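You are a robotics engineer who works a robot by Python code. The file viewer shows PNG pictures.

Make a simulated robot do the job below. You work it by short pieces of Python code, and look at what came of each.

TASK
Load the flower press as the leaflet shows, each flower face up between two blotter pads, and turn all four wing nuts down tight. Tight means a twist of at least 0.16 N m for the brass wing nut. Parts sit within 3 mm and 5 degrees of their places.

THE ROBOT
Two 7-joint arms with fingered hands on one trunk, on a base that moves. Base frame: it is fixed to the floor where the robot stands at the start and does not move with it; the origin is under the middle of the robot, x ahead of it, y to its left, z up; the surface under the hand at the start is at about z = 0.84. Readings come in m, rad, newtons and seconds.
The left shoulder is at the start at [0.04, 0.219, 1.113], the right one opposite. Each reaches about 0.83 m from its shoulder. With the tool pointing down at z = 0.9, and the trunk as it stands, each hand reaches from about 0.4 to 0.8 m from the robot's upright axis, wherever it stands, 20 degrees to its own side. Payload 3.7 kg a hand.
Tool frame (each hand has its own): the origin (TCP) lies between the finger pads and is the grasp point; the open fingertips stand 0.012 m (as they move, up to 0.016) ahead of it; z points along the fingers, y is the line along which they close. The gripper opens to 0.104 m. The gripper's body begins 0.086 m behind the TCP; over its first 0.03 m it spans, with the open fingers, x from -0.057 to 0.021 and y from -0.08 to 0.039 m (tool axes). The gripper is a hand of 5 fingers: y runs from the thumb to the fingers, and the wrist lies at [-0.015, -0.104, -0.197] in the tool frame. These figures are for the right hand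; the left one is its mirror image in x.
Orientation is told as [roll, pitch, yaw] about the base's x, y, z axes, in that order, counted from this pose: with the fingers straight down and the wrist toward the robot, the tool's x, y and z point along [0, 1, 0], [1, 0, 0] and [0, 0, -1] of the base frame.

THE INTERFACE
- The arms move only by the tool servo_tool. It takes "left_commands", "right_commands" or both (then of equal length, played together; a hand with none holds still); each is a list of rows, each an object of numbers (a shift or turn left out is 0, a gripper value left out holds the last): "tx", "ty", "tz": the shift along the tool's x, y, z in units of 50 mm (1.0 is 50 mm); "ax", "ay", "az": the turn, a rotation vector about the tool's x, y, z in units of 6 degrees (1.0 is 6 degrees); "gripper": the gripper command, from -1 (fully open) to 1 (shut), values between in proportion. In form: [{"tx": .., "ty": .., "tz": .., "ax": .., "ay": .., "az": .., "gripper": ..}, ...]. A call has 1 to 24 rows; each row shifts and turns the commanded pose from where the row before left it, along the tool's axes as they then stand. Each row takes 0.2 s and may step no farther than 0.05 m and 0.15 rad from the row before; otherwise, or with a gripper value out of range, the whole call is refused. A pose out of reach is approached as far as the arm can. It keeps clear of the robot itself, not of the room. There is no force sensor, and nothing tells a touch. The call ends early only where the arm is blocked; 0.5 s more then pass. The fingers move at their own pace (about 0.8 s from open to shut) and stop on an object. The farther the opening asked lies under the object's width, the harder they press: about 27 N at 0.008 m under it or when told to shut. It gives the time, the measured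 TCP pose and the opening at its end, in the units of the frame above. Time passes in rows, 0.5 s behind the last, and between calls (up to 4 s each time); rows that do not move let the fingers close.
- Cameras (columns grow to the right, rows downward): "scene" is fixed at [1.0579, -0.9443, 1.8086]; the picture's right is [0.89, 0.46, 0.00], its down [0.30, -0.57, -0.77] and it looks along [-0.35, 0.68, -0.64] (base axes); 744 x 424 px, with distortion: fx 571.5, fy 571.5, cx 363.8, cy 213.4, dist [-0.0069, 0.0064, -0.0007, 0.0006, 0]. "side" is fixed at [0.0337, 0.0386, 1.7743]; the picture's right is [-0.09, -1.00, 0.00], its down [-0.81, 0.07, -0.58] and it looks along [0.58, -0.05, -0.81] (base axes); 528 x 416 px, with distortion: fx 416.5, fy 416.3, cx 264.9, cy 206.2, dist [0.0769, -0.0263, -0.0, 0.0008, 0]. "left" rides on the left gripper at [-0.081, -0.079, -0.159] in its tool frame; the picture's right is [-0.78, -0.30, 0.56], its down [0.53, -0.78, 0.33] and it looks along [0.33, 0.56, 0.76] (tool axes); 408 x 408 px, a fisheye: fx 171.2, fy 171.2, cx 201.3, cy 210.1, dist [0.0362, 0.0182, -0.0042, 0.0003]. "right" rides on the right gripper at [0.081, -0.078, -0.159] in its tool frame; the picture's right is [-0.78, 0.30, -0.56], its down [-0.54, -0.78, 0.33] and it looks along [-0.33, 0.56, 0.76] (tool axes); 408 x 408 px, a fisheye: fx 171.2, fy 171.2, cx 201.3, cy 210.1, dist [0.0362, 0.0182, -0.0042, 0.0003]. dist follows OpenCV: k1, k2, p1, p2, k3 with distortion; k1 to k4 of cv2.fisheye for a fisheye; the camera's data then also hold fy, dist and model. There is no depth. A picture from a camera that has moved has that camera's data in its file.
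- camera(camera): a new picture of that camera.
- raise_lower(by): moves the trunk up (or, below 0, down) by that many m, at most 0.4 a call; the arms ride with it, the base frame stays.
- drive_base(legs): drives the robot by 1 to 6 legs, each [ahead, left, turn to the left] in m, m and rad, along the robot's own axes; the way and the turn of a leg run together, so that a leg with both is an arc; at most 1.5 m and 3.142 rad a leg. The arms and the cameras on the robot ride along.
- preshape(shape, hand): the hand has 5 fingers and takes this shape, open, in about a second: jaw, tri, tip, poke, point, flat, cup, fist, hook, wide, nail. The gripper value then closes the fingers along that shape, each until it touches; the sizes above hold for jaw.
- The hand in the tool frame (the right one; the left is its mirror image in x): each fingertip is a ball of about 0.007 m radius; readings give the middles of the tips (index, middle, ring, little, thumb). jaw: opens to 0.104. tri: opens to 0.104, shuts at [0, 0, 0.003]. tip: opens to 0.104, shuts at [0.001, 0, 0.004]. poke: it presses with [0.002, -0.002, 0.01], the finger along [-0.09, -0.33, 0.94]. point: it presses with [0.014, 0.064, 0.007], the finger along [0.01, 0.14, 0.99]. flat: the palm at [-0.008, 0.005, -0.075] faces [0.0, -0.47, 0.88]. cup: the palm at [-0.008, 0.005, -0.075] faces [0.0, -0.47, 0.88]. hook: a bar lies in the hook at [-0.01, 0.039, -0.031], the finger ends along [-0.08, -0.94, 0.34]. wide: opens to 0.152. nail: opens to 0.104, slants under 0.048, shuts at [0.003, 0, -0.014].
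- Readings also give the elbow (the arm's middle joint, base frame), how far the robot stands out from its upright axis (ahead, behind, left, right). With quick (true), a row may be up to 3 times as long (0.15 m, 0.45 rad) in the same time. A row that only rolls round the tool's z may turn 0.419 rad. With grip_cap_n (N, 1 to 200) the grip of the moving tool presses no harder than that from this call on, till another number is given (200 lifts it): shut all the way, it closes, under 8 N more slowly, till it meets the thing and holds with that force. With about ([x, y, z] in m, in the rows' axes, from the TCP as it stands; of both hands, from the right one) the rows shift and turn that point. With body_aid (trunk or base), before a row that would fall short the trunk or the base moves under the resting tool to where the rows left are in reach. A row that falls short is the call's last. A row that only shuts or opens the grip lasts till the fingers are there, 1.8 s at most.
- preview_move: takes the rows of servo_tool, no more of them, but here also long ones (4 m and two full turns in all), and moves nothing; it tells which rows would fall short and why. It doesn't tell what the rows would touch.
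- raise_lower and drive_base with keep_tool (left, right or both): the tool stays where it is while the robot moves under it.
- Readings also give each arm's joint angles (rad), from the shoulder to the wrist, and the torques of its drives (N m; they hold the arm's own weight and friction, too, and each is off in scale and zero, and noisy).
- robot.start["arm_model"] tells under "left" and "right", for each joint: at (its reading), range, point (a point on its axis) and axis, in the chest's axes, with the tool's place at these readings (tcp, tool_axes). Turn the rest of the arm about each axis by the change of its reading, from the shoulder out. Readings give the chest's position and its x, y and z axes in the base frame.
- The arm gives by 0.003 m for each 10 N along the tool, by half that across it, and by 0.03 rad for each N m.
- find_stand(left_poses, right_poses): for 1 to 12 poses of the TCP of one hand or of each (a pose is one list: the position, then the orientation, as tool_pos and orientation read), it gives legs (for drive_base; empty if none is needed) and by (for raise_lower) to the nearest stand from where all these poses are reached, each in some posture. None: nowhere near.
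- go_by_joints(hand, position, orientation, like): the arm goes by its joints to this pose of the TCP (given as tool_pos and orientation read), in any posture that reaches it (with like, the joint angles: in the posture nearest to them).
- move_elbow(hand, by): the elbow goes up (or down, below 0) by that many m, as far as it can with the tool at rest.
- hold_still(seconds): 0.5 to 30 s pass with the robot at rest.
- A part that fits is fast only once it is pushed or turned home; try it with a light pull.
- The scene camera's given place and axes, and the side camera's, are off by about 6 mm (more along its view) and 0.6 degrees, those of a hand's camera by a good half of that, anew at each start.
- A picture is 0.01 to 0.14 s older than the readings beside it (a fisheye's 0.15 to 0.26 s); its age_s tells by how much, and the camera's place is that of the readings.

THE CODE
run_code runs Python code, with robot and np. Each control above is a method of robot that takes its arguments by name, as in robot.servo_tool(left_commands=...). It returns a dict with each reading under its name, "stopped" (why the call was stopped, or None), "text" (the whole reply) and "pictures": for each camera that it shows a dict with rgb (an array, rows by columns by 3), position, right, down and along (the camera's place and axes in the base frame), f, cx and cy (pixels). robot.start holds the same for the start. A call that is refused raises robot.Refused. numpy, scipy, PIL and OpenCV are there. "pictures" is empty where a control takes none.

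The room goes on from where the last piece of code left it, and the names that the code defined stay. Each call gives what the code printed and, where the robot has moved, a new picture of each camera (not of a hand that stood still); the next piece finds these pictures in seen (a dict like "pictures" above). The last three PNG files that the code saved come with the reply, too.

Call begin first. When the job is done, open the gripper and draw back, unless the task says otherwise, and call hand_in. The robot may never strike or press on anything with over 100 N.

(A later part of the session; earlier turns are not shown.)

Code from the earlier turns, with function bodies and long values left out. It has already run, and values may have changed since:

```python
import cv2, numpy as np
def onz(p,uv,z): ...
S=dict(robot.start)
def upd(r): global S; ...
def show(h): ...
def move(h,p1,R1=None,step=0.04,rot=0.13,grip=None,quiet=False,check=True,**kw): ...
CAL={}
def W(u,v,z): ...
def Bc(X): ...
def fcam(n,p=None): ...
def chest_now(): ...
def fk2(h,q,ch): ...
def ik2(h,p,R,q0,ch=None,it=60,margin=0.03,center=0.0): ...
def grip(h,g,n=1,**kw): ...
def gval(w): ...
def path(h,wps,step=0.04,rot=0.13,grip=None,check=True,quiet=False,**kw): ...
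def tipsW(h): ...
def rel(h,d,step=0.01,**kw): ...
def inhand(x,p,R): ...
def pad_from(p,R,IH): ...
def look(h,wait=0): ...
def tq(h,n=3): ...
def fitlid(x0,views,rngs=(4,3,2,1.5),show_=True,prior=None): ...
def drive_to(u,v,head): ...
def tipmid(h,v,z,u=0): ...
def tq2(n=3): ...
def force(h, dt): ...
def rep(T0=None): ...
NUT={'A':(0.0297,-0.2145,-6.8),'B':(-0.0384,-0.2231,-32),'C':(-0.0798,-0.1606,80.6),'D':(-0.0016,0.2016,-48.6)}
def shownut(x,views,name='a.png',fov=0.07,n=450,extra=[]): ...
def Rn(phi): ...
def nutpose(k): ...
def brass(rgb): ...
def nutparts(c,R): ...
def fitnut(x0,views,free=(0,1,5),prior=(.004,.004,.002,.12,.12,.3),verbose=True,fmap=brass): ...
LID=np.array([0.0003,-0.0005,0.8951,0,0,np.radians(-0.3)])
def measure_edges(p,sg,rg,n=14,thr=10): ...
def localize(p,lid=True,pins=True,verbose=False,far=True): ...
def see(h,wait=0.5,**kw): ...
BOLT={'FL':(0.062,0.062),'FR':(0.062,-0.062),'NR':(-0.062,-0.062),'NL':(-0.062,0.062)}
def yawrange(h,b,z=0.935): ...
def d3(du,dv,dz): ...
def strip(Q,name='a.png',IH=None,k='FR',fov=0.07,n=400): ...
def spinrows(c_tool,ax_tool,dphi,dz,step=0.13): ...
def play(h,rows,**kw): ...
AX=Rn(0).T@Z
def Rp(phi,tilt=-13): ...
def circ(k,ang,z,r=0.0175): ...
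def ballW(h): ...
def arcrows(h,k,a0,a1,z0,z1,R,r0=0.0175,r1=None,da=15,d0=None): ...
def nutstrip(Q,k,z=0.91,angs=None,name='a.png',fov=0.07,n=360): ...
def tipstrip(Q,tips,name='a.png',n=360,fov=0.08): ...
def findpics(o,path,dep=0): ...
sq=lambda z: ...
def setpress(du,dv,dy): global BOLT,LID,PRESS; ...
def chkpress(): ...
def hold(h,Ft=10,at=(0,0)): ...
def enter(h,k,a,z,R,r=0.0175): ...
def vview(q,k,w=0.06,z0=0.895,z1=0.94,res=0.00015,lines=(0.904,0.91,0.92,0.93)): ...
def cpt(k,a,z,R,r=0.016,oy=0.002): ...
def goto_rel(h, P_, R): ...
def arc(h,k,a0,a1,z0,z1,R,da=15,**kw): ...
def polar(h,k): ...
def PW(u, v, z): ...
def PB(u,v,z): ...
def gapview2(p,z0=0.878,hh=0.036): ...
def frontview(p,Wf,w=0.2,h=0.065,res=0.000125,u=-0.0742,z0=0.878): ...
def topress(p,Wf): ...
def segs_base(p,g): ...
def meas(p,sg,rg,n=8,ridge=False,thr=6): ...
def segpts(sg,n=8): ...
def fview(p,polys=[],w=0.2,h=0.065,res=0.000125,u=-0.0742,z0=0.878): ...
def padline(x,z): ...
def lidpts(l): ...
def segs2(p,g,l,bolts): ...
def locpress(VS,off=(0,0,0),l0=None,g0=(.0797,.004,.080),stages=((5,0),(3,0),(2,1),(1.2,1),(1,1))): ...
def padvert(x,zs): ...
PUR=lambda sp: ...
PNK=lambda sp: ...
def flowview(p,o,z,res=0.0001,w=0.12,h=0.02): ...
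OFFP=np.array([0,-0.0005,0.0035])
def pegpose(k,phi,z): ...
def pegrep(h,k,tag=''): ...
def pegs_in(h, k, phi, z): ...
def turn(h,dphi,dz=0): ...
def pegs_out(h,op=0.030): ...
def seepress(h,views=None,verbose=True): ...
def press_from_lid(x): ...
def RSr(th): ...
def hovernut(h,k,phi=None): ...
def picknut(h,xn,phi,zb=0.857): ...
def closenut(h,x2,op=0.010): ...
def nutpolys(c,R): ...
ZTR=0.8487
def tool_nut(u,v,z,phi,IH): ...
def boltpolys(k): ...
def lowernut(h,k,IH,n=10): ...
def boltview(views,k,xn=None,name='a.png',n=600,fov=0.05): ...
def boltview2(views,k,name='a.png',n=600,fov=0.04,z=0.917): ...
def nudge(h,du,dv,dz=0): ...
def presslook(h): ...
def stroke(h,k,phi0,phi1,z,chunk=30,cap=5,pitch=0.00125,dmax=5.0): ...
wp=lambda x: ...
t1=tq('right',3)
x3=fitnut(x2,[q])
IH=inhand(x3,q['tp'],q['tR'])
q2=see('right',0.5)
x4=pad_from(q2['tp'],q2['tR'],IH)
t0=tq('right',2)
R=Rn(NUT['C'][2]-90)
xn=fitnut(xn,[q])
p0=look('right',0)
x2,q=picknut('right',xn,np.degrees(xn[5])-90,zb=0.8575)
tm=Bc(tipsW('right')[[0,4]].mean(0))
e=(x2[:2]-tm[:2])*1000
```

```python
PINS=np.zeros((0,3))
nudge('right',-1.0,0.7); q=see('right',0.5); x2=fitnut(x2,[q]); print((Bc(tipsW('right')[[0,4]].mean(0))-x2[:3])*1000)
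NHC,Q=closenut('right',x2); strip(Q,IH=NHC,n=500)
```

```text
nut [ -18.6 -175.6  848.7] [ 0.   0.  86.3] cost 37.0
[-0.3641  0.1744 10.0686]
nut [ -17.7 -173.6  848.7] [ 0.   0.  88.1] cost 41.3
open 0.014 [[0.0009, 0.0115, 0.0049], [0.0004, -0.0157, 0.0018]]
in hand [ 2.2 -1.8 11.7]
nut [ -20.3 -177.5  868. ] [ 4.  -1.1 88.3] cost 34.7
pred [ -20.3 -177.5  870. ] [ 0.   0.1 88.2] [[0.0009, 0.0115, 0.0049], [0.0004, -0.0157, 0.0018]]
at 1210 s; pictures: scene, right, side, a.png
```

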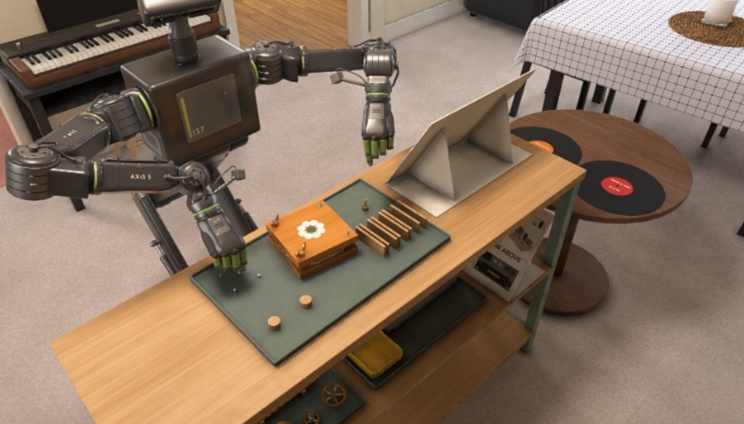

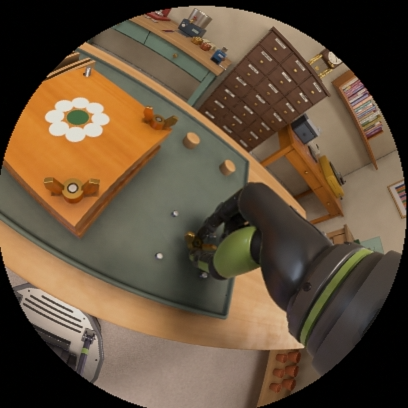

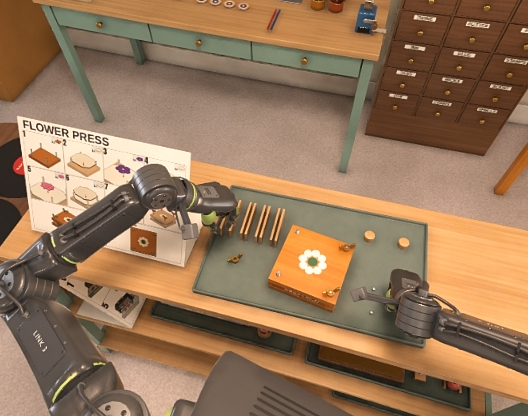

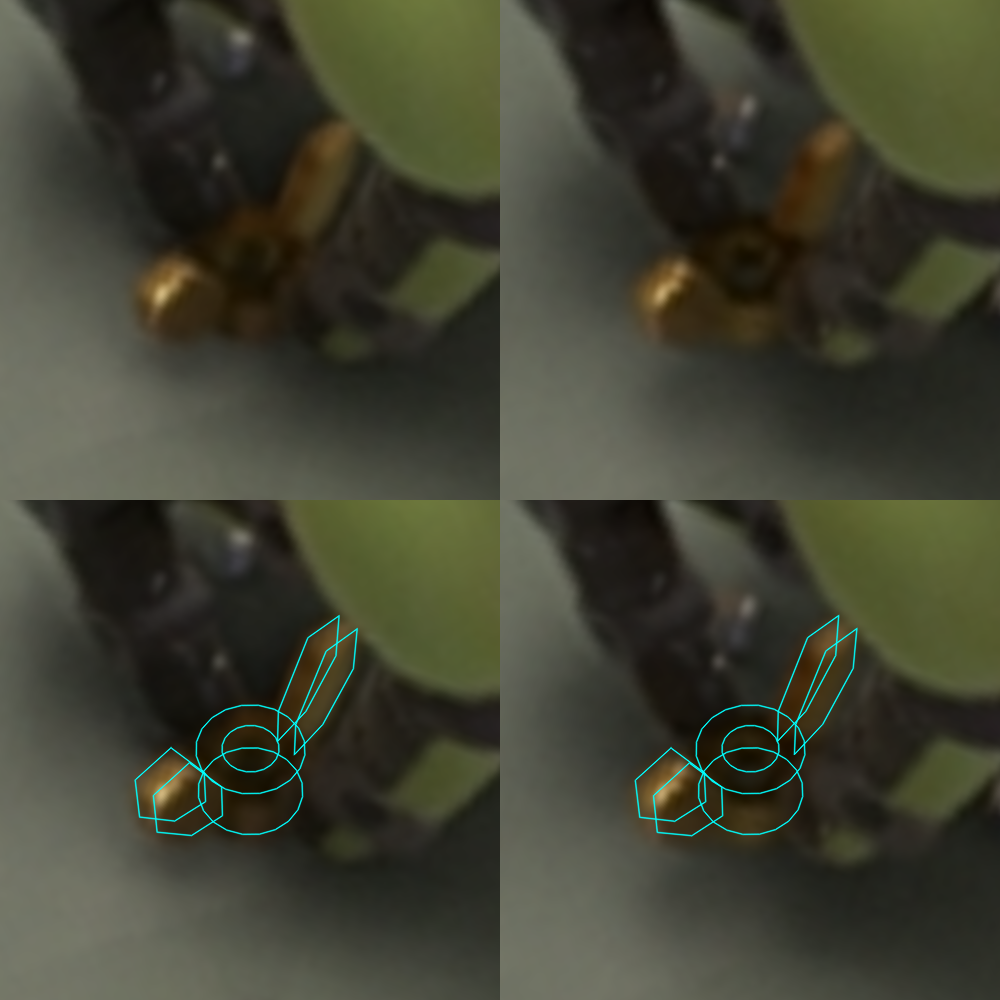

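```python
rel('right',d3(0,0,30),step=0.01)
move('right',*tool_nut(-0.02,-0.125,0.915,28,NHC),step=0.012,quiet=True)
move('left',W(0.02,0.10,0.97),Rp(-50,-20),quiet=True); move('left',W(0.03,-0.0,0.955),Rp(-50,-30),step=0.02,quiet=True)
q=see('right',0.7,lid=False); ql=see('left',0,lid=False)
x=fitlid(LID,[ql,q,fcam('side')],rngs=(4,3,2,1.5),show_=False,prior=(.01,.01,.001,.01,.01,.3)); press_from_lid(x)
q=see('right',0,verbose=True); ql=see('left',0,verbose=True)
xn=pad_from(q['tp'],q['tR'],NHC); print((xn[:3]*1000).round(1),np.degrees(xn[3:]).round(1),Bc(ql['position']),np.array(S['right_fingertips'])[[0,4]])
x5=fitnut(xn,[q,ql],free=(0,1,2,3,4,5)); print(inhand(x5,q['tp'],q['tR'])[0]*1000)
shownut(x5,[q,ql],fov=0.06,n=550)
```

```text
lid [ 19.4  10.8 895.1] [ 0.1 -0.1 -7.6]
press [19.8 10.3 -7.4]
loc right far 70 pins 0 edge 47 dpos [-0.2 -0.1 -0. ] drot [-0.2  0.4  0.2]
loc left far 13 pins 0 edge 60 dpos [-0.3  0.  -0.9] drot [0.6 1.2 0.4]
[ -18.4 -122.9  913.9] [ -0.3   0.4 118.4] [-0.1226  0.0549  1.0465] [[ 0.0009  0.0115  0.0049]
 [-0.0001 -0.0144  0.0024]]
nut [ -17.7 -122.2  910.6] [  0.6   1.1 118.5] cost 436.0
[ 2.5047 -0.9623 15.0655]
at 1216 s; pictures: scene, right, left, side, a.png
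```

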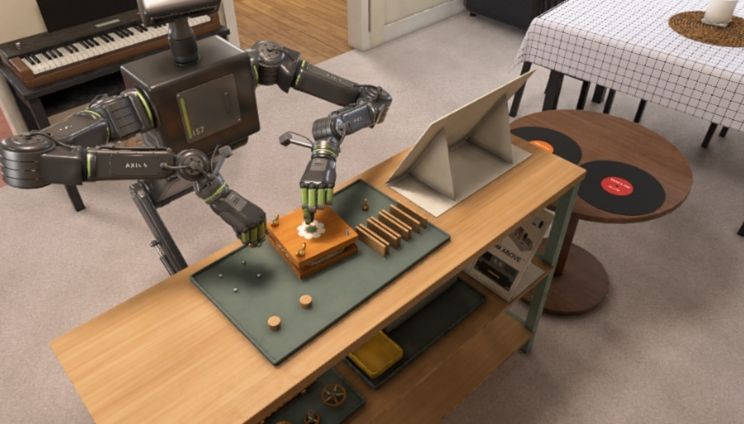

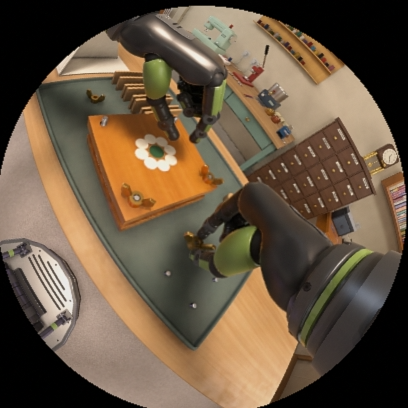

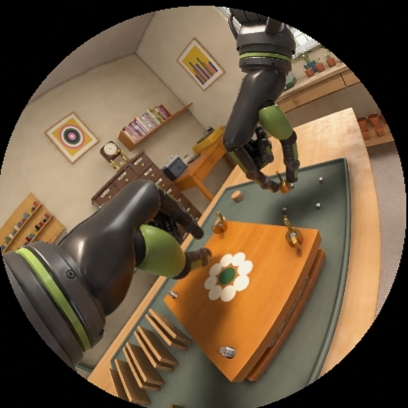

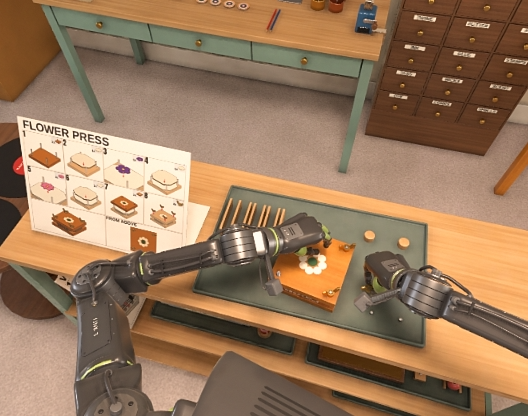

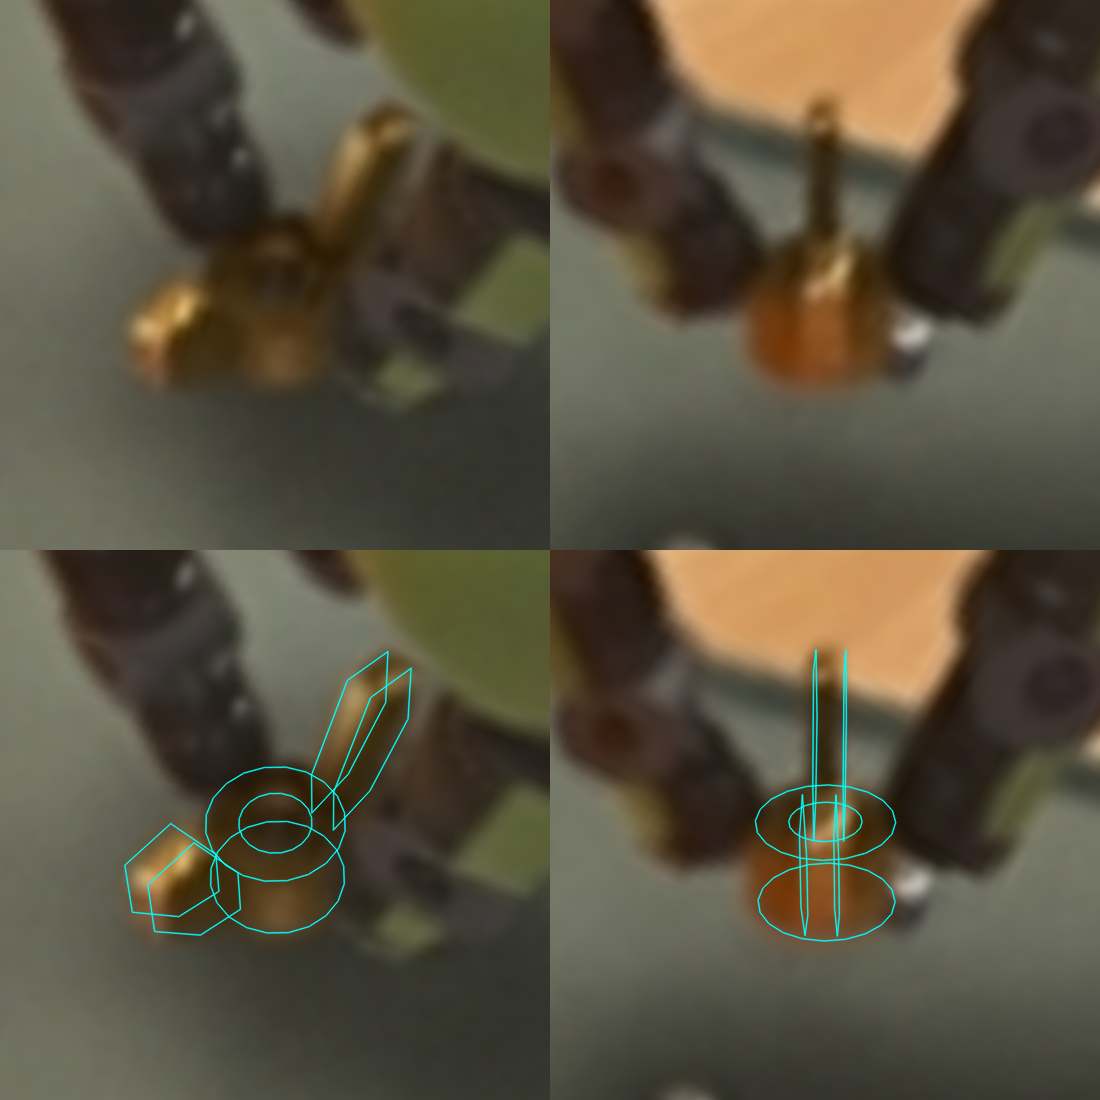

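```python
NHC=(np.array([0.0023,-0.0008,0.0145]),NHC[1])
move('left',W(0.05,0.17,0.975),Rp(-50,-25),quiet=True)
rel('right',d3(0,0,40),step=0.012)
move('right',*tool_nut(*BOLT['NL'],0.95,30,NHC),step=0.025,quiet=True)
move('left',W(0.045,0.16,0.945),Rp(-50,-25),step=0.015,quiet=True)
move('right',*tool_nut(*BOLT['NL'],0.930,30,NHC),step=0.008,quiet=True); see('right',0.5)
move('right',*tool_nut(*BOLT['NL'],0.9195,30,NHC),step=0.004,quiet=True)
t0=tq('right',2); q=see('right',0,verbose=True); ql=see('left',0,verbose=True); xn=pad_from(q['tp'],q['tR'],NHC); print(((xn[:2]-BOLT['NL'])*1000).round(1),xn[2])
boltview2([q,ql],'NL')
```

```text
loc right far 77 pins 0 edge 28 dpos [ 0.7 -0.9 -1. ] drot [-0.4 -1.2  0.7]
loc left far 22 pins 0 edge 50 dpos [ 0.1 -0.5 -0.5] drot [-1.5  1.5  2.3]
[0.6 0.3] 0.9184567883252571
view az -15 el 56 dist 0.210
view az -61 el 43 dist 0.198
at 1227 s; pictures: scene, right, left, side, a.png
```

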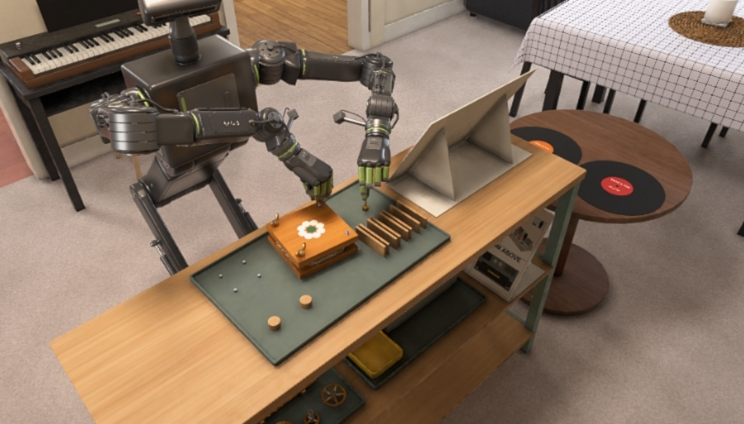

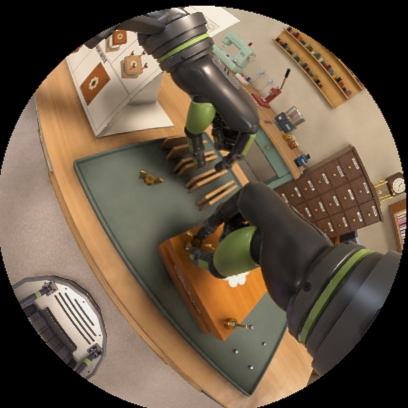

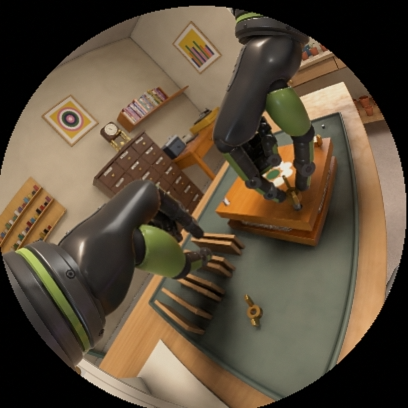

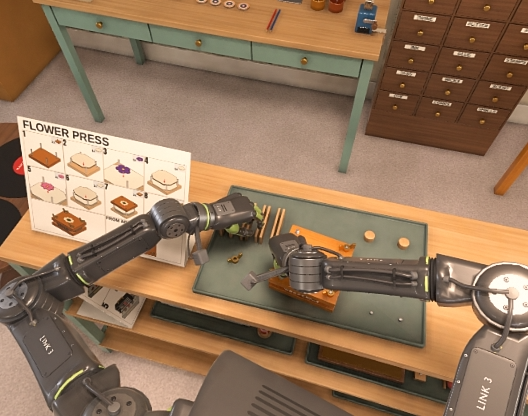

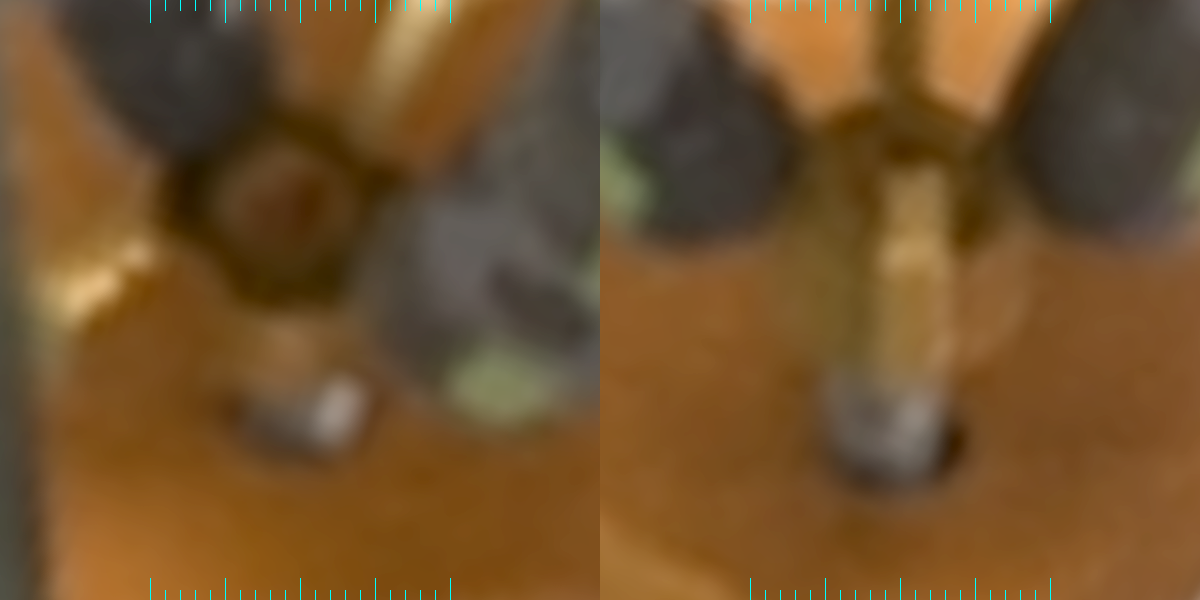

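```python
nudge('right',1.3,-1.2)
t0=tq('right',2); q=see('right',0); ql=see('left',0); xn=pad_from(q['tp'],q['tR'],NHC); print(((xn[:2]-BOLT['NL'])*1000).round(1),xn[2])
boltview2([q,ql],'NL')
```

```text
[ 1.6 -0.9] 0.9184300327248968
view az -14 el 57 dist 0.209
view az -61 el 43 dist 0.198
at 1228 s; pictures: scene, side, a.png
```

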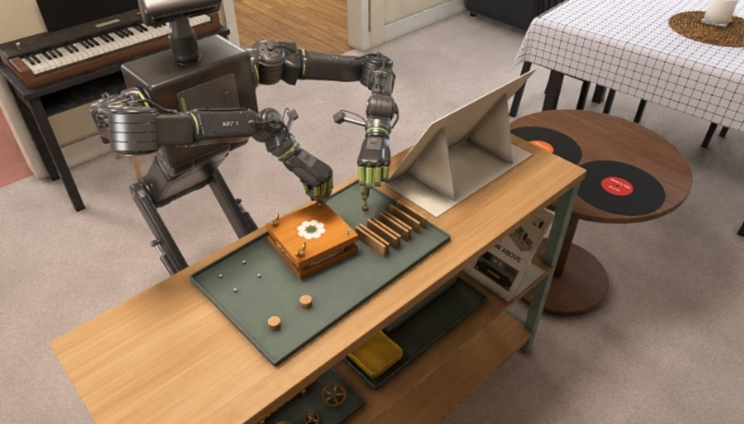

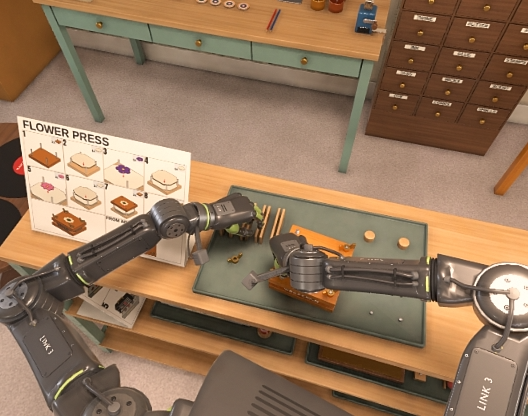

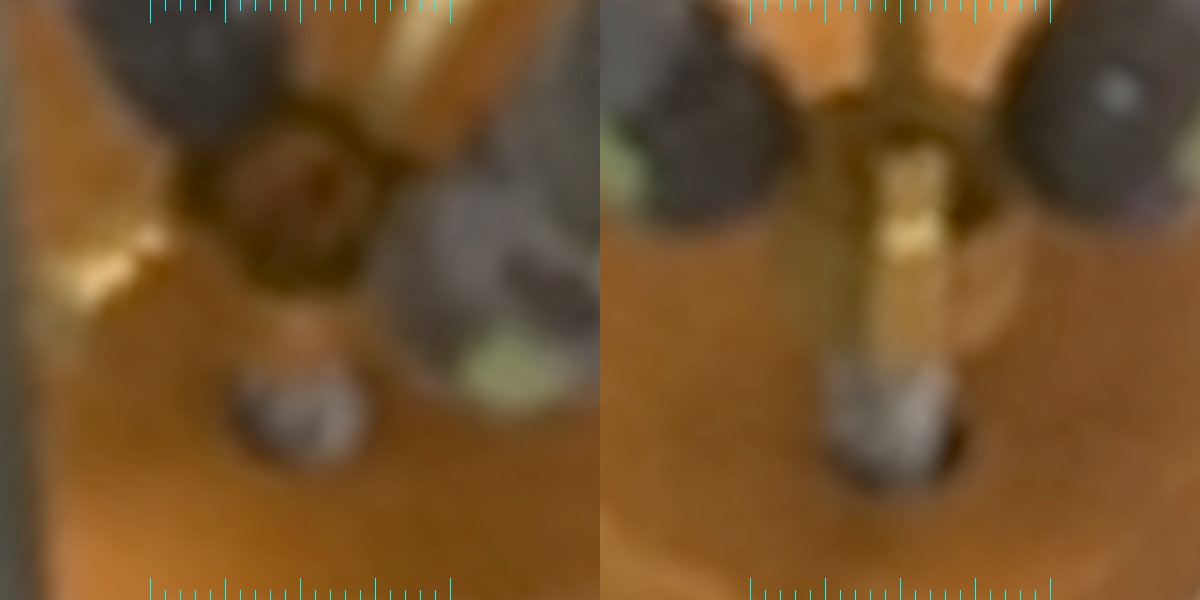

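```python
def trunkdown(h,k,IH,t0,steps=(-0.003,-0.002,-0.002,-0.0015,-0.001)):
    o='left' if h=='right' else 'right'; Q=[]
    for dz in steps:
        upd(robot.raise_lower(by=dz)); t1=tq(h,2); q=see(h,0); ql=see(o,0); xn=pad_from(q['tp'],q['tR'],IH); F=force(h,t1-t0); Q.append((q,ql))
        print(((xn[:2]-BOLT[k])*1000).round(1),round(xn[2]*1000,1),F.round(1),(np.array(S[h+'_fingertips'])[[0,4]]*1000).round(1).tolist())
        if F[2]<-1.3: break
    return Q
nudge('right',0.4,-0.1); t0=tq('right',3)
Q=trunkdown('right','NL',NHC,t0)
boltview2(Q[min(1,len(Q)-1)],'NL','b.png'); boltview2(Q[-1],'NL')
```

```text
[ 3.3 -0.6] 915.6 [ 0.3  0.  -0. ] [[0.9, 11.5, 4.9], [1.8, -15.5, 2.8]]
[ 3.2 -0.8] 914.0 [ 0.1  0.2 -0.1] [[0.9, 11.5, 4.9], [1.8, -15.5, 2.8]]
[ 3.2 -0.9] 911.4 [ 0.2  0.2 -0.5] [[0.9, 11.5, 4.9], [1.8, -15.5, 2.8]]
[ 3.4 -0.9] 910.1 [0.4 1.3 0.2] [[1.0, 9.7, 4.9], [1.8, -15.5, 2.8]]
[ 3.5 -1. ] 909.7 [ 0.1  2.  -1.7] [[1.0, 9.7, 4.9], [-0.5, -15.0, 2.9]]
view az -15 el 56 dist 0.205
view az -61 el 42 dist 0.195
view az -15 el 56 dist 0.201
view az -61 el 41 dist 0.192
at 1239 s; pictures: scene, right, left, side, b.png, a.png
```

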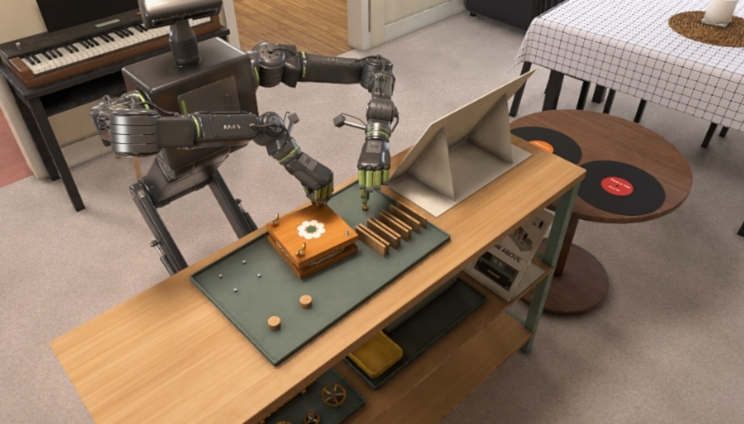

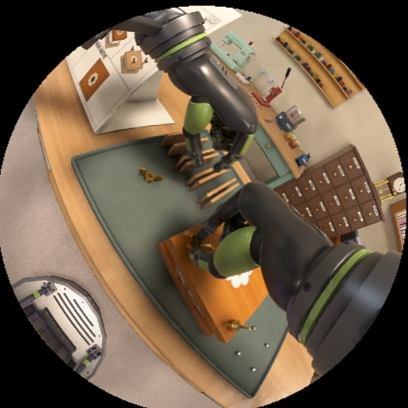

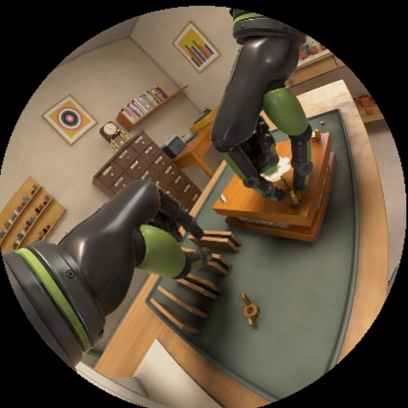

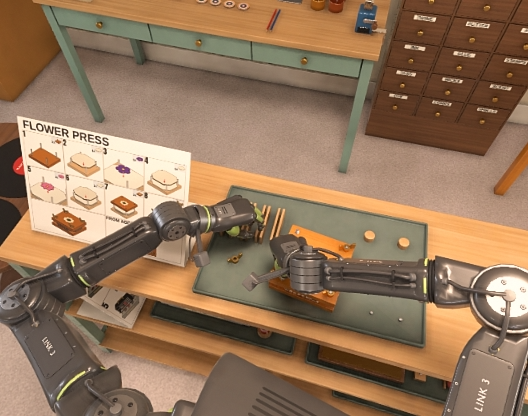

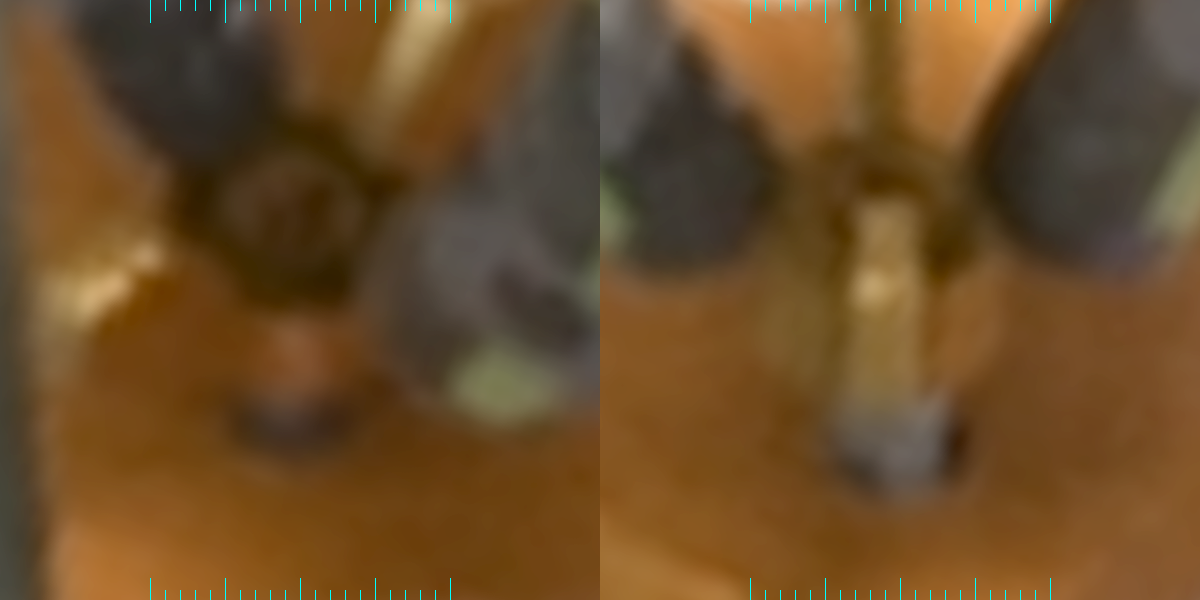

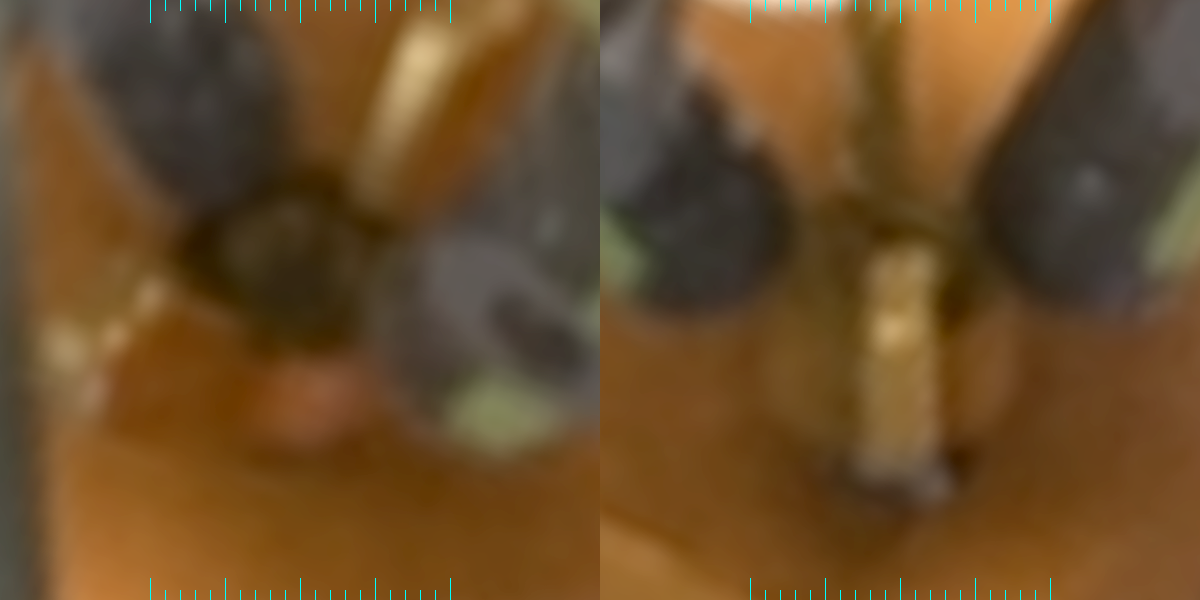

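```python
move('left',W(0.08,0.19,1.0),Rp(-50,-12),quiet=True); move('left',W(0.12,0.22,1.10),Rn(-50)); print(Bc(S['left_elbow']))
q=see('right',0); Q=[q]; nudge('right',-0.3,-0.5); CT=np.array([0.0015,-0.0018,0.0035])
for i in range(3):
    play('right',spinrows(CT,AX,-25,-0.0001)); Q.append(see('right',0.5)); ft=pegrep('right','NL'); print(S['right_joint torques'][4:])
    if abs(ft[1,0])>8: break
print(presslook('right')[0],PRESS); show('right')
nutstrip(Q,'NL',0.909,[120,95,70,45],n=450)
```

```text
left pos [0.6421 0.0475 1.1003] ori [ 0.001 -0.017 -1.227] open 0.0108 q [1.71, 0.658, -1.08, 1.138, 1.667, -1.517, -0.347] t 1241.3
[-0.1755  0.4035  1.1423]
 yaw 5 mid [ 2.  -4.8] z [919.3 921.3] r [15.4 13.2] ang [170.  31.] tips [[1.0, 11.5], [-0.6, -15.1]]
[-0.69, 0.26, 0.17]
 yaw -20 mid [-0.3 -3.4] z [920.7 921.9] r [13.8 12.5] ang [150. 180.] tips [[1.1, 10.2], [-0.6, -15.1]]
[-0.99, -0.13, 0.18]
 yaw -45 mid [-1.3 -2.9] z [920.7 921.6] r [14.1 12.2] ang [126. 153.] tips [[1.1, 10.2], [-0.4, -15.3]]
[-1.03, -0.71, 0.24]
[20.0234 10.195  -7.5123] [19.8459 10.2534 -7.4037]
right pos [ 0.4479 -0.0344  0.9248] ori [-0.0015 -0.0247 -1.1387] open 0.0115 q [1.803, -0.141, -1.712, 1.522, 1.358, -1.911, 2.375] t 1247.3
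at 1247 s; pictures: scene, right, left, side, a.png
```

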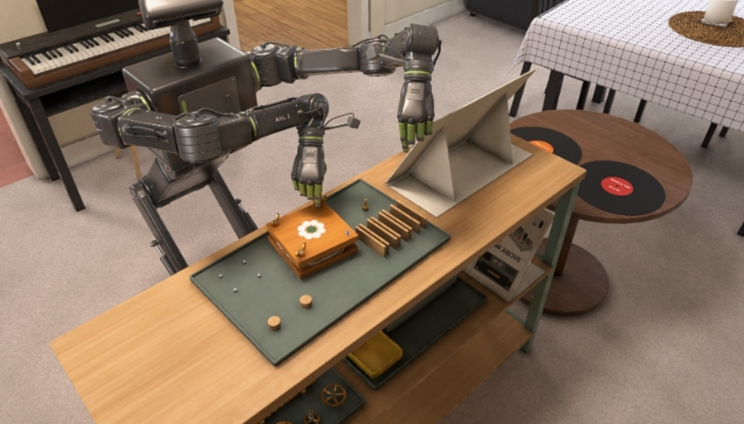

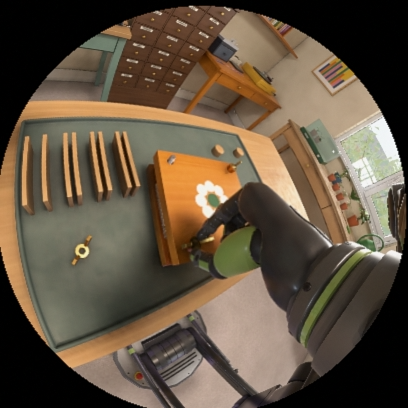

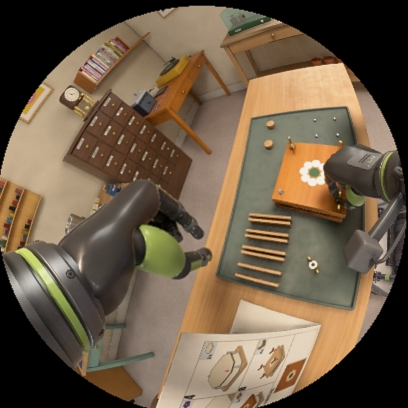

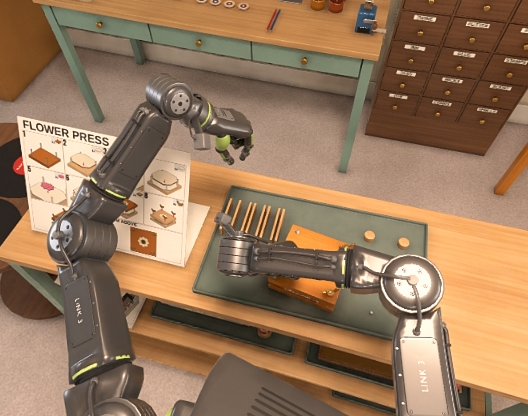

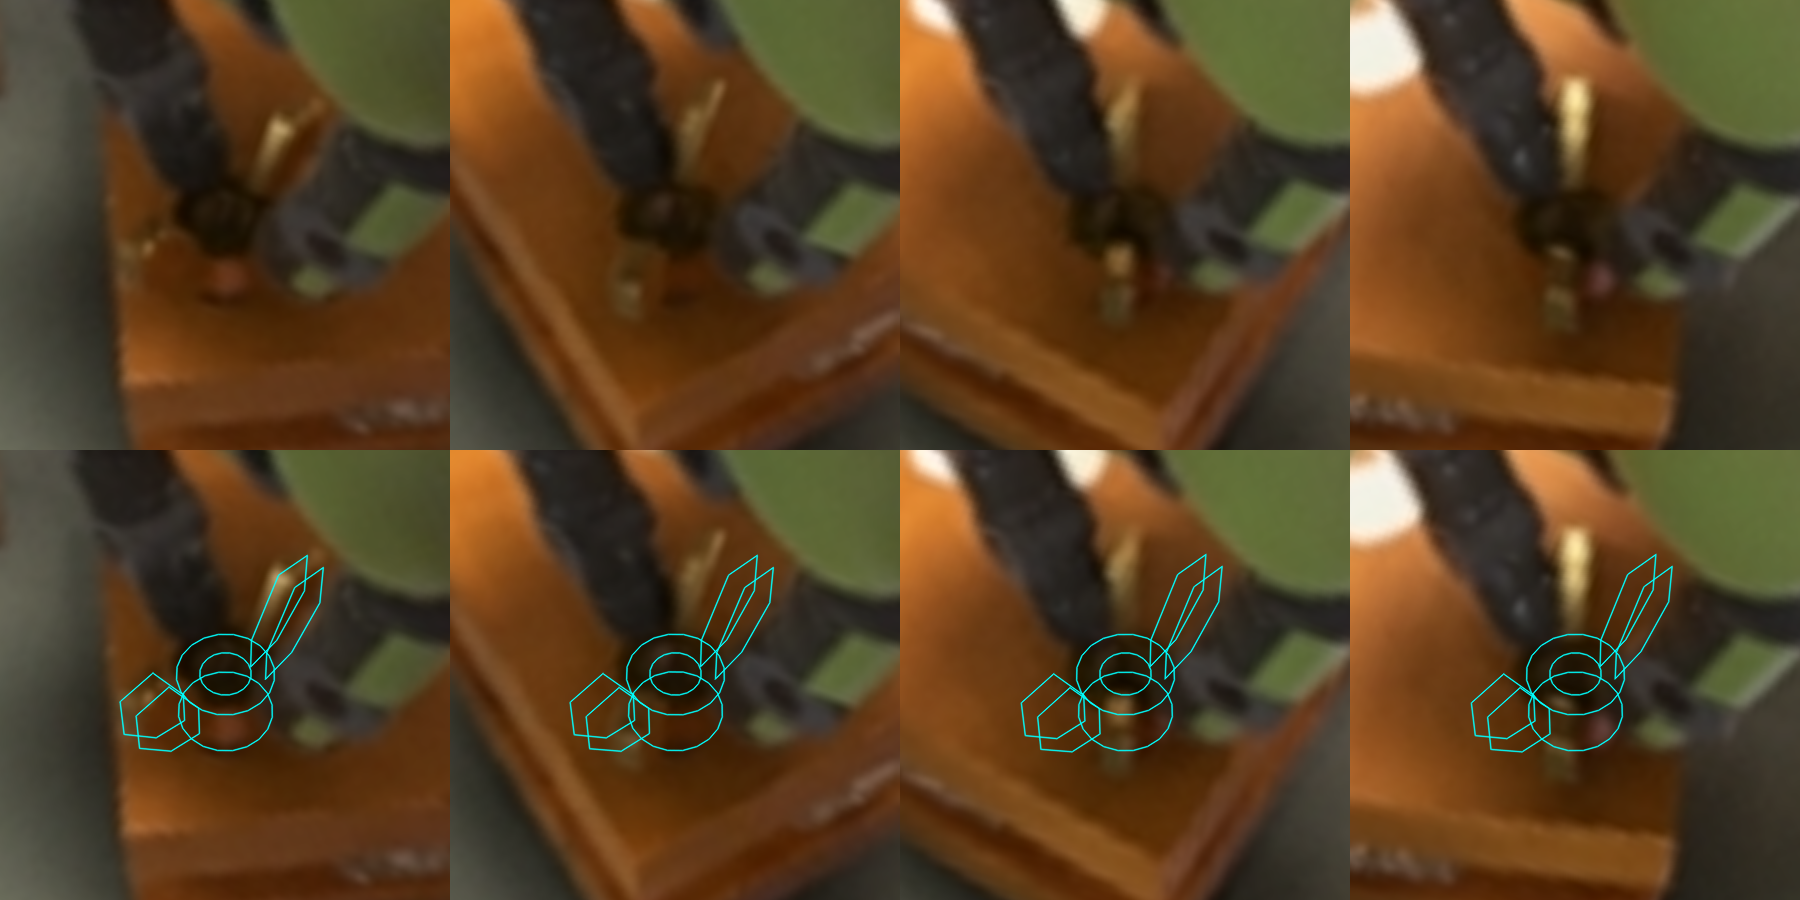

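```python
pegs_out('right',0.030); rel('right',d3(0,0,20),step=0.01)
path('right',[pegpose('NL',0,0.965),(W(0.03,-0.06,0.985),Rn(25)),(W(0.06,-0.2,1.0),Rn(35))],quiet=True)
FS=[fcam('side'),fcam('scene')]
def tri2(ps,uvs):
    A_=np.zeros((3,3)); b_=np.zeros(3)
    for p,uv in zip(ps,uvs):
        X=onz(p,uv,0.0); d=X-p['position']; d/=np.linalg.norm(d); M=np.eye(3)-np.outer(d,d); A_+=M; b_+=M@p['position']
    return np.linalg.solve(A_,b_)
LFT=tri2(FS,[(192,152),(430,124)]); LFB=tri2(FS,[(186,265),(386,183)]); LFT2=tri2(FS,[(18,117),(535,69)]); print(Bc(LFT),Bc(LFB),Bc(LFT2))
move('left',W(0.08,0.19,1.02),Rn(-45),quiet=True); move('left',W(0.0,0.17,0.98),Rn(-30))
def leafclear(h,q):
    p,R,P_,ax=fk2(h,q,chest_now()); pts=[P_[3]+(P_[5]-P_[3])*s for s in np.linspace(0,1,8)]+[P_[6]+(p-P_[6])*s for s in np.linspace(0,1,5)]+[p+R@CAL[h][0]]
    L=[LFB+(LFT-LFB)*a+(LFT2-LFT)*b for a in np.linspace(0,1,15) for b in np.linspace(0,1,20)]
    return np.linalg.norm(np.array(pts)[:,None]-np.array(L)[None],axis=2).min(),Bc(P_[3]).round(2)
for k in('NL','FL'):
    for seq in([-30,-60,-90,-110,-130],[-30,0,30,60,80,100]):
        q=S['left_joint angles']
        for a in seq:
            q,e,el=ik2('left',*pegpose(k,a,0.916),q,center=0.1); print(k,a,q.round(2),round(e,4),leafclear('left',q))
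```

```text
[0.1039 0.3139 1.1068] [-0.0422  0.3156  0.8504] [0.1004 0.7344 1.1046]
left pos [0.5118 0.0413 0.9825] ori [ 0.006 -0.025 -0.876] open 0.0108 q [1.497, 0.972, -1.201, 2.053, 1.323, -1.292, 0.56] t 1257.5
NL -30 [ 1.43  0.76 -1.34  2.17  1.04 -1.31  0.9 ] 0.0 (np.float64(0.21934246083978978), array([-0.19,  0.43,  1.07]))
NL -60 [ 1.43  0.82 -1.34  2.02  1.44 -1.07  0.16] 0.0 (np.float64(0.1934708003778911), array([-0.2 ,  0.44,  1.07]))
NL -90 [ 1.41  0.74 -1.3   1.79  1.84 -1.18 -0.59] 0.0 (np.float64(0.15642248967975433), array([-0.19,  0.42,  1.06]))
NL -110 [ 1.41  0.64 -1.28  1.62  1.99 -1.38 -0.97] 0.0 (np.float64(0.1393037110197272), array([-0.17,  0.4 ,  1.06]))
NL -130 [ 1.43  0.52 -1.3   1.45  2.08 -1.6  -1.3 ] 0.0 (np.float64(0.1348521156456948), array([-0.15,  0.37,  1.06]))
NL -30 [ 1.43  0.76 -1.34  2.17  1.04 -1.31  0.9 ] 0.0 (np.float64(0.21934246083978978), array([-0.19,  0.43,  1.07]))
NL 0 [ 1.51  0.6  -1.44  2.19  0.91 -1.66  1.51] 0.0 (np.float64(0.21516795418217372), array([-0.16,  0.39,  1.08]))
NL 30 [ 1.71  0.41 -1.65  2.06  1.11 -1.86  2.11] 0.0001 (np.float64(0.22140797494702144), array([-0.13,  0.33,  1.14]))
NL 60 [ 1.93  0.21 -1.9   1.84  1.5  -1.82  2.58] 0.0 (np.float64(0.23661736884298473), array([-0.13,  0.27,  1.2 ]))
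NL 80 [ 2.01  0.1  -2.03  1.67  1.77 -1.79  2.79] 0.0 (np.float64(0.23658740421096983), array([-0.14,  0.24,  1.22]))
NL 100 [ 2.08 -0.   -2.19  1.5   2.07 -1.73  2.94] 0.0 (np.float64(0.23661005452618106), array([-0.15,  0.21,  1.24]))
FL -30 [ 1.44  0.55 -1.33  1.65  1.11 -1.18  0.59] 0.0 (np.float64(0.16015321564764518), array([-0.15,  0.37,  1.06]))
FL -60 [ 1.42  0.55 -1.29  1.46  1.54 -1.11 -0.19] 0.0 (np.float64(0.1305347277493618), array([-0.15,  0.37,  1.06]))
FL -90 [ 1.42  0.41 -1.22  1.13  1.84 -1.35 -0.91] 0.0 (np.float64(0.10911108610767387), array([-0.13,  0.33,  1.06]))
FL -110 [ 1.47  0.26 -1.23  0.83  1.93 -1.59 -1.33] 0.0 (np.float64(0.11591262678684779), array([-0.12,  0.29,  1.07]))
FL -130 [ 1.55  0.03 -1.29  0.38  1.95 -1.86 -1.81] 0.0001 (np.float64(0.13557736204574458), array([-0.11,  0.21,  1.1 ]))
FL -30 [ 1.44  0.55 -1.33  1.65  1.11 -1.18  0.59] 0.0 (np.float64(0.16015321564764518), array([-0.15,  0.37,  1.06]))
FL 0 [ 1.48  0.45 -1.4   1.69  0.88 -1.47  1.21] 0.0 (np.float64(0.17613283848644562), array([-0.14,  0.34,  1.07]))
FL 30 [ 1.55  0.29 -1.49  1.55  0.89 -1.76  1.69] 0.0 (np.float64(0.18595872503572988), array([-0.12,  0.29,  1.09]))
FL 60 [ 1.68  0.1  -1.68  1.27  1.15 -1.89  2.13] 0.0 (np.float64(0.21541850490179057), array([-0.11,  0.24,  1.13]))
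FL 80 [ 1.76 -0.04 -1.86  1.02  1.43 -1.91  2.35] 0.0 (np.float64(0.24552916762329674), array([-0.12,  0.19,  1.15]))
FL 100 [ 1.77 -0.19 -2.04  0.68  1.69 -1.96  2.48] 0.0 (np.float64(0.2631496306371335), array([-0.13,  0.15,  1.15]))
at 1258 s; pictures: scene, right, left, side
```

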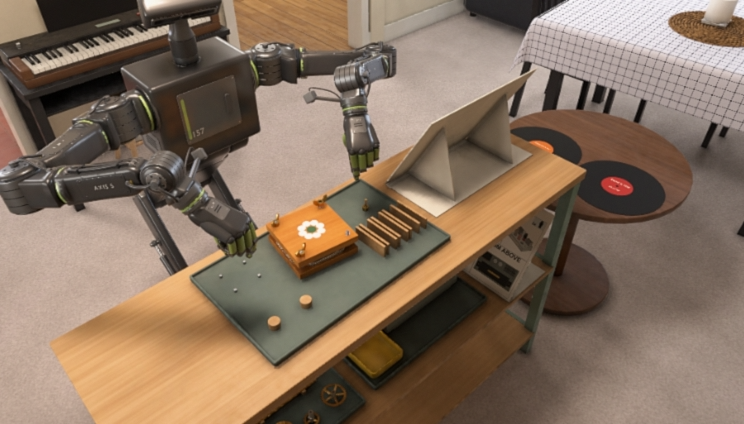

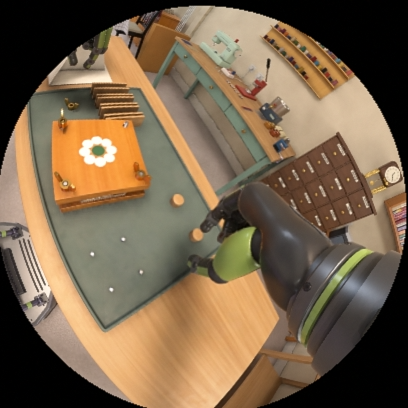

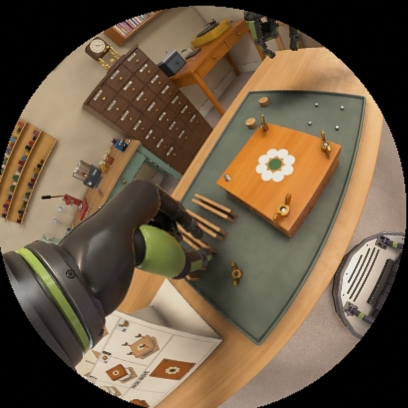

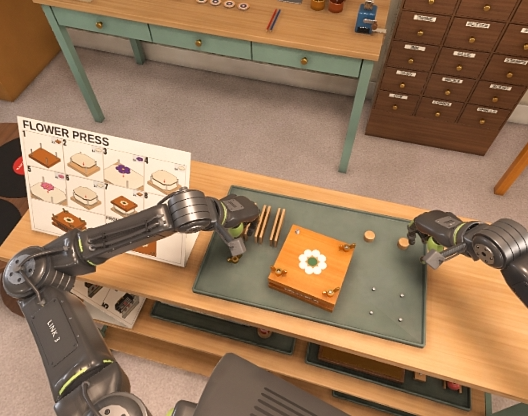

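```python
grip('left',gval(0.028),2,grip_cap_n=5)
NUT['D']=(0.0005,0.2016,-47)
move('left',W(0.0,0.19,0.95),Rn(0),quiet=True)
xn,q=hovernut('left','D',42); show('left'); print(S['left_fingertips'])
```

```text
loc left far 44 pins 0 edge 22 dpos [-0.  -1.3  0.7] drot [ 0.2  1.3 -0.7]
nut [  1.2 198.9 848.7] [  0.    0.  -45.5] cost 38.3
left pos [0.522  0.073  0.8888] ori [ 0.0046 -0.0214  0.3745] open 0.026 q [1.648, 0.731, -1.688, 2.07, 0.995, -1.798, 2.012] t 1263.3
[[0.0007, 0.0206, 0.0044], [0.0094, -0.0026, -0.047], [0.0252, -0.007, -0.0549], [0.0366, -0.0077, -0.0619], [-0.0003, -0.0223, 0.0028]]
at 1263 s; pictures: scene, left, side, a.png
```

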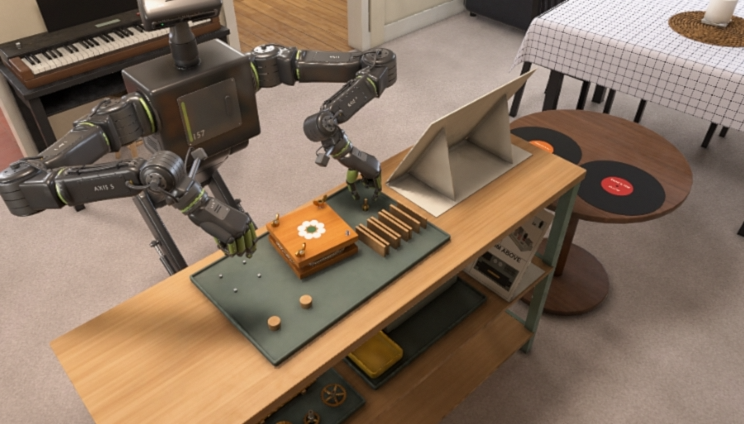

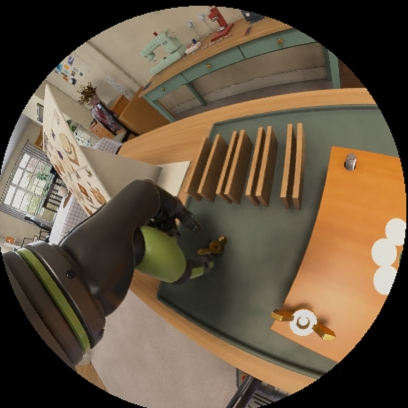

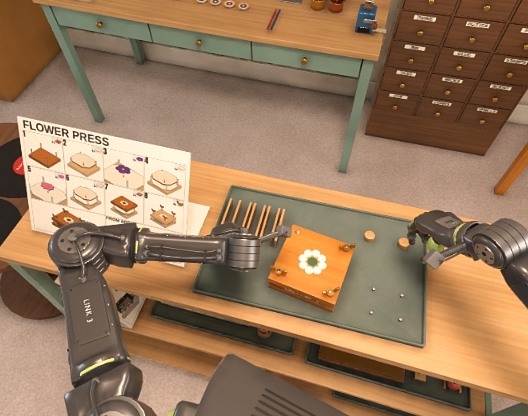

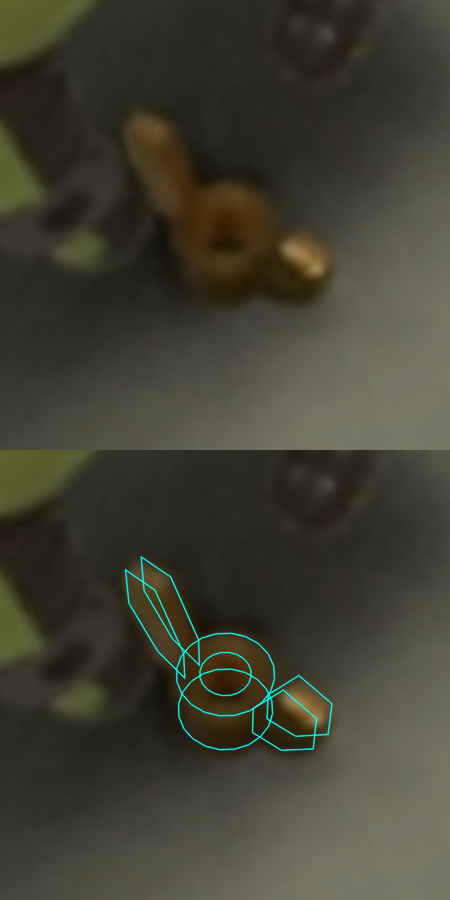

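```python
x2,q=picknut('left',xn,np.degrees(xn[5])+90,zb=0.8572)
for i in range(2):
    tm=Bc(tipsW('left')[[0,4]].mean(0)); e=(x2[:2]-tm[:2])*1000
    if np.abs(e).max()<0.9: break
    nudge('left',*(0.8*e)); q=see('left',0.5); x2=fitnut(x2,[q])
tm=Bc(tipsW('left')[[0,4]].mean(0)); e=(x2[:2]-tm[:2])*1000; print(e,tm)
if np.abs(e).max()>1.2 or abs(tm[2]-0.8572)>0.002: shownut(x2,[q])
else:
    NHD,Q=closenut('left',x2); strip(Q,IH=NHD,n=500)
```

```text
nut [  1.  198.4 848.7] [  0.    0.  -43.9] cost 92.1
nut [  1.3 198.2 848.7] [  0.    0.  -44.3] cost 120.1
tips-mid minus nut [-0.1  0.3  9.3] force [ 0.2 -0.1 -2.5]
[ 0.0714 -0.318 ] [0.0012 0.1986 0.858 ]
nut [  1.6 199.6 848.7] [  0.    0.  -42.7] cost 68.3
open 0.0149 [[-0.0005, 0.0127, 0.0045], [0.0002, -0.0146, 0.0035]]
in hand [ 0.5  0.6 12.4]
nut [  1.5 200.7 865.9] [ -2.4  -2.2 -44.6] cost 79.6
pred [  1.5 200.7 866.6] [ -0.   -0.3 -42.6] [[-0.0005, 0.0127, 0.0045], [0.0002, -0.0146, 0.0035]]
at 1272 s; pictures: scene, left, side, a.png
```

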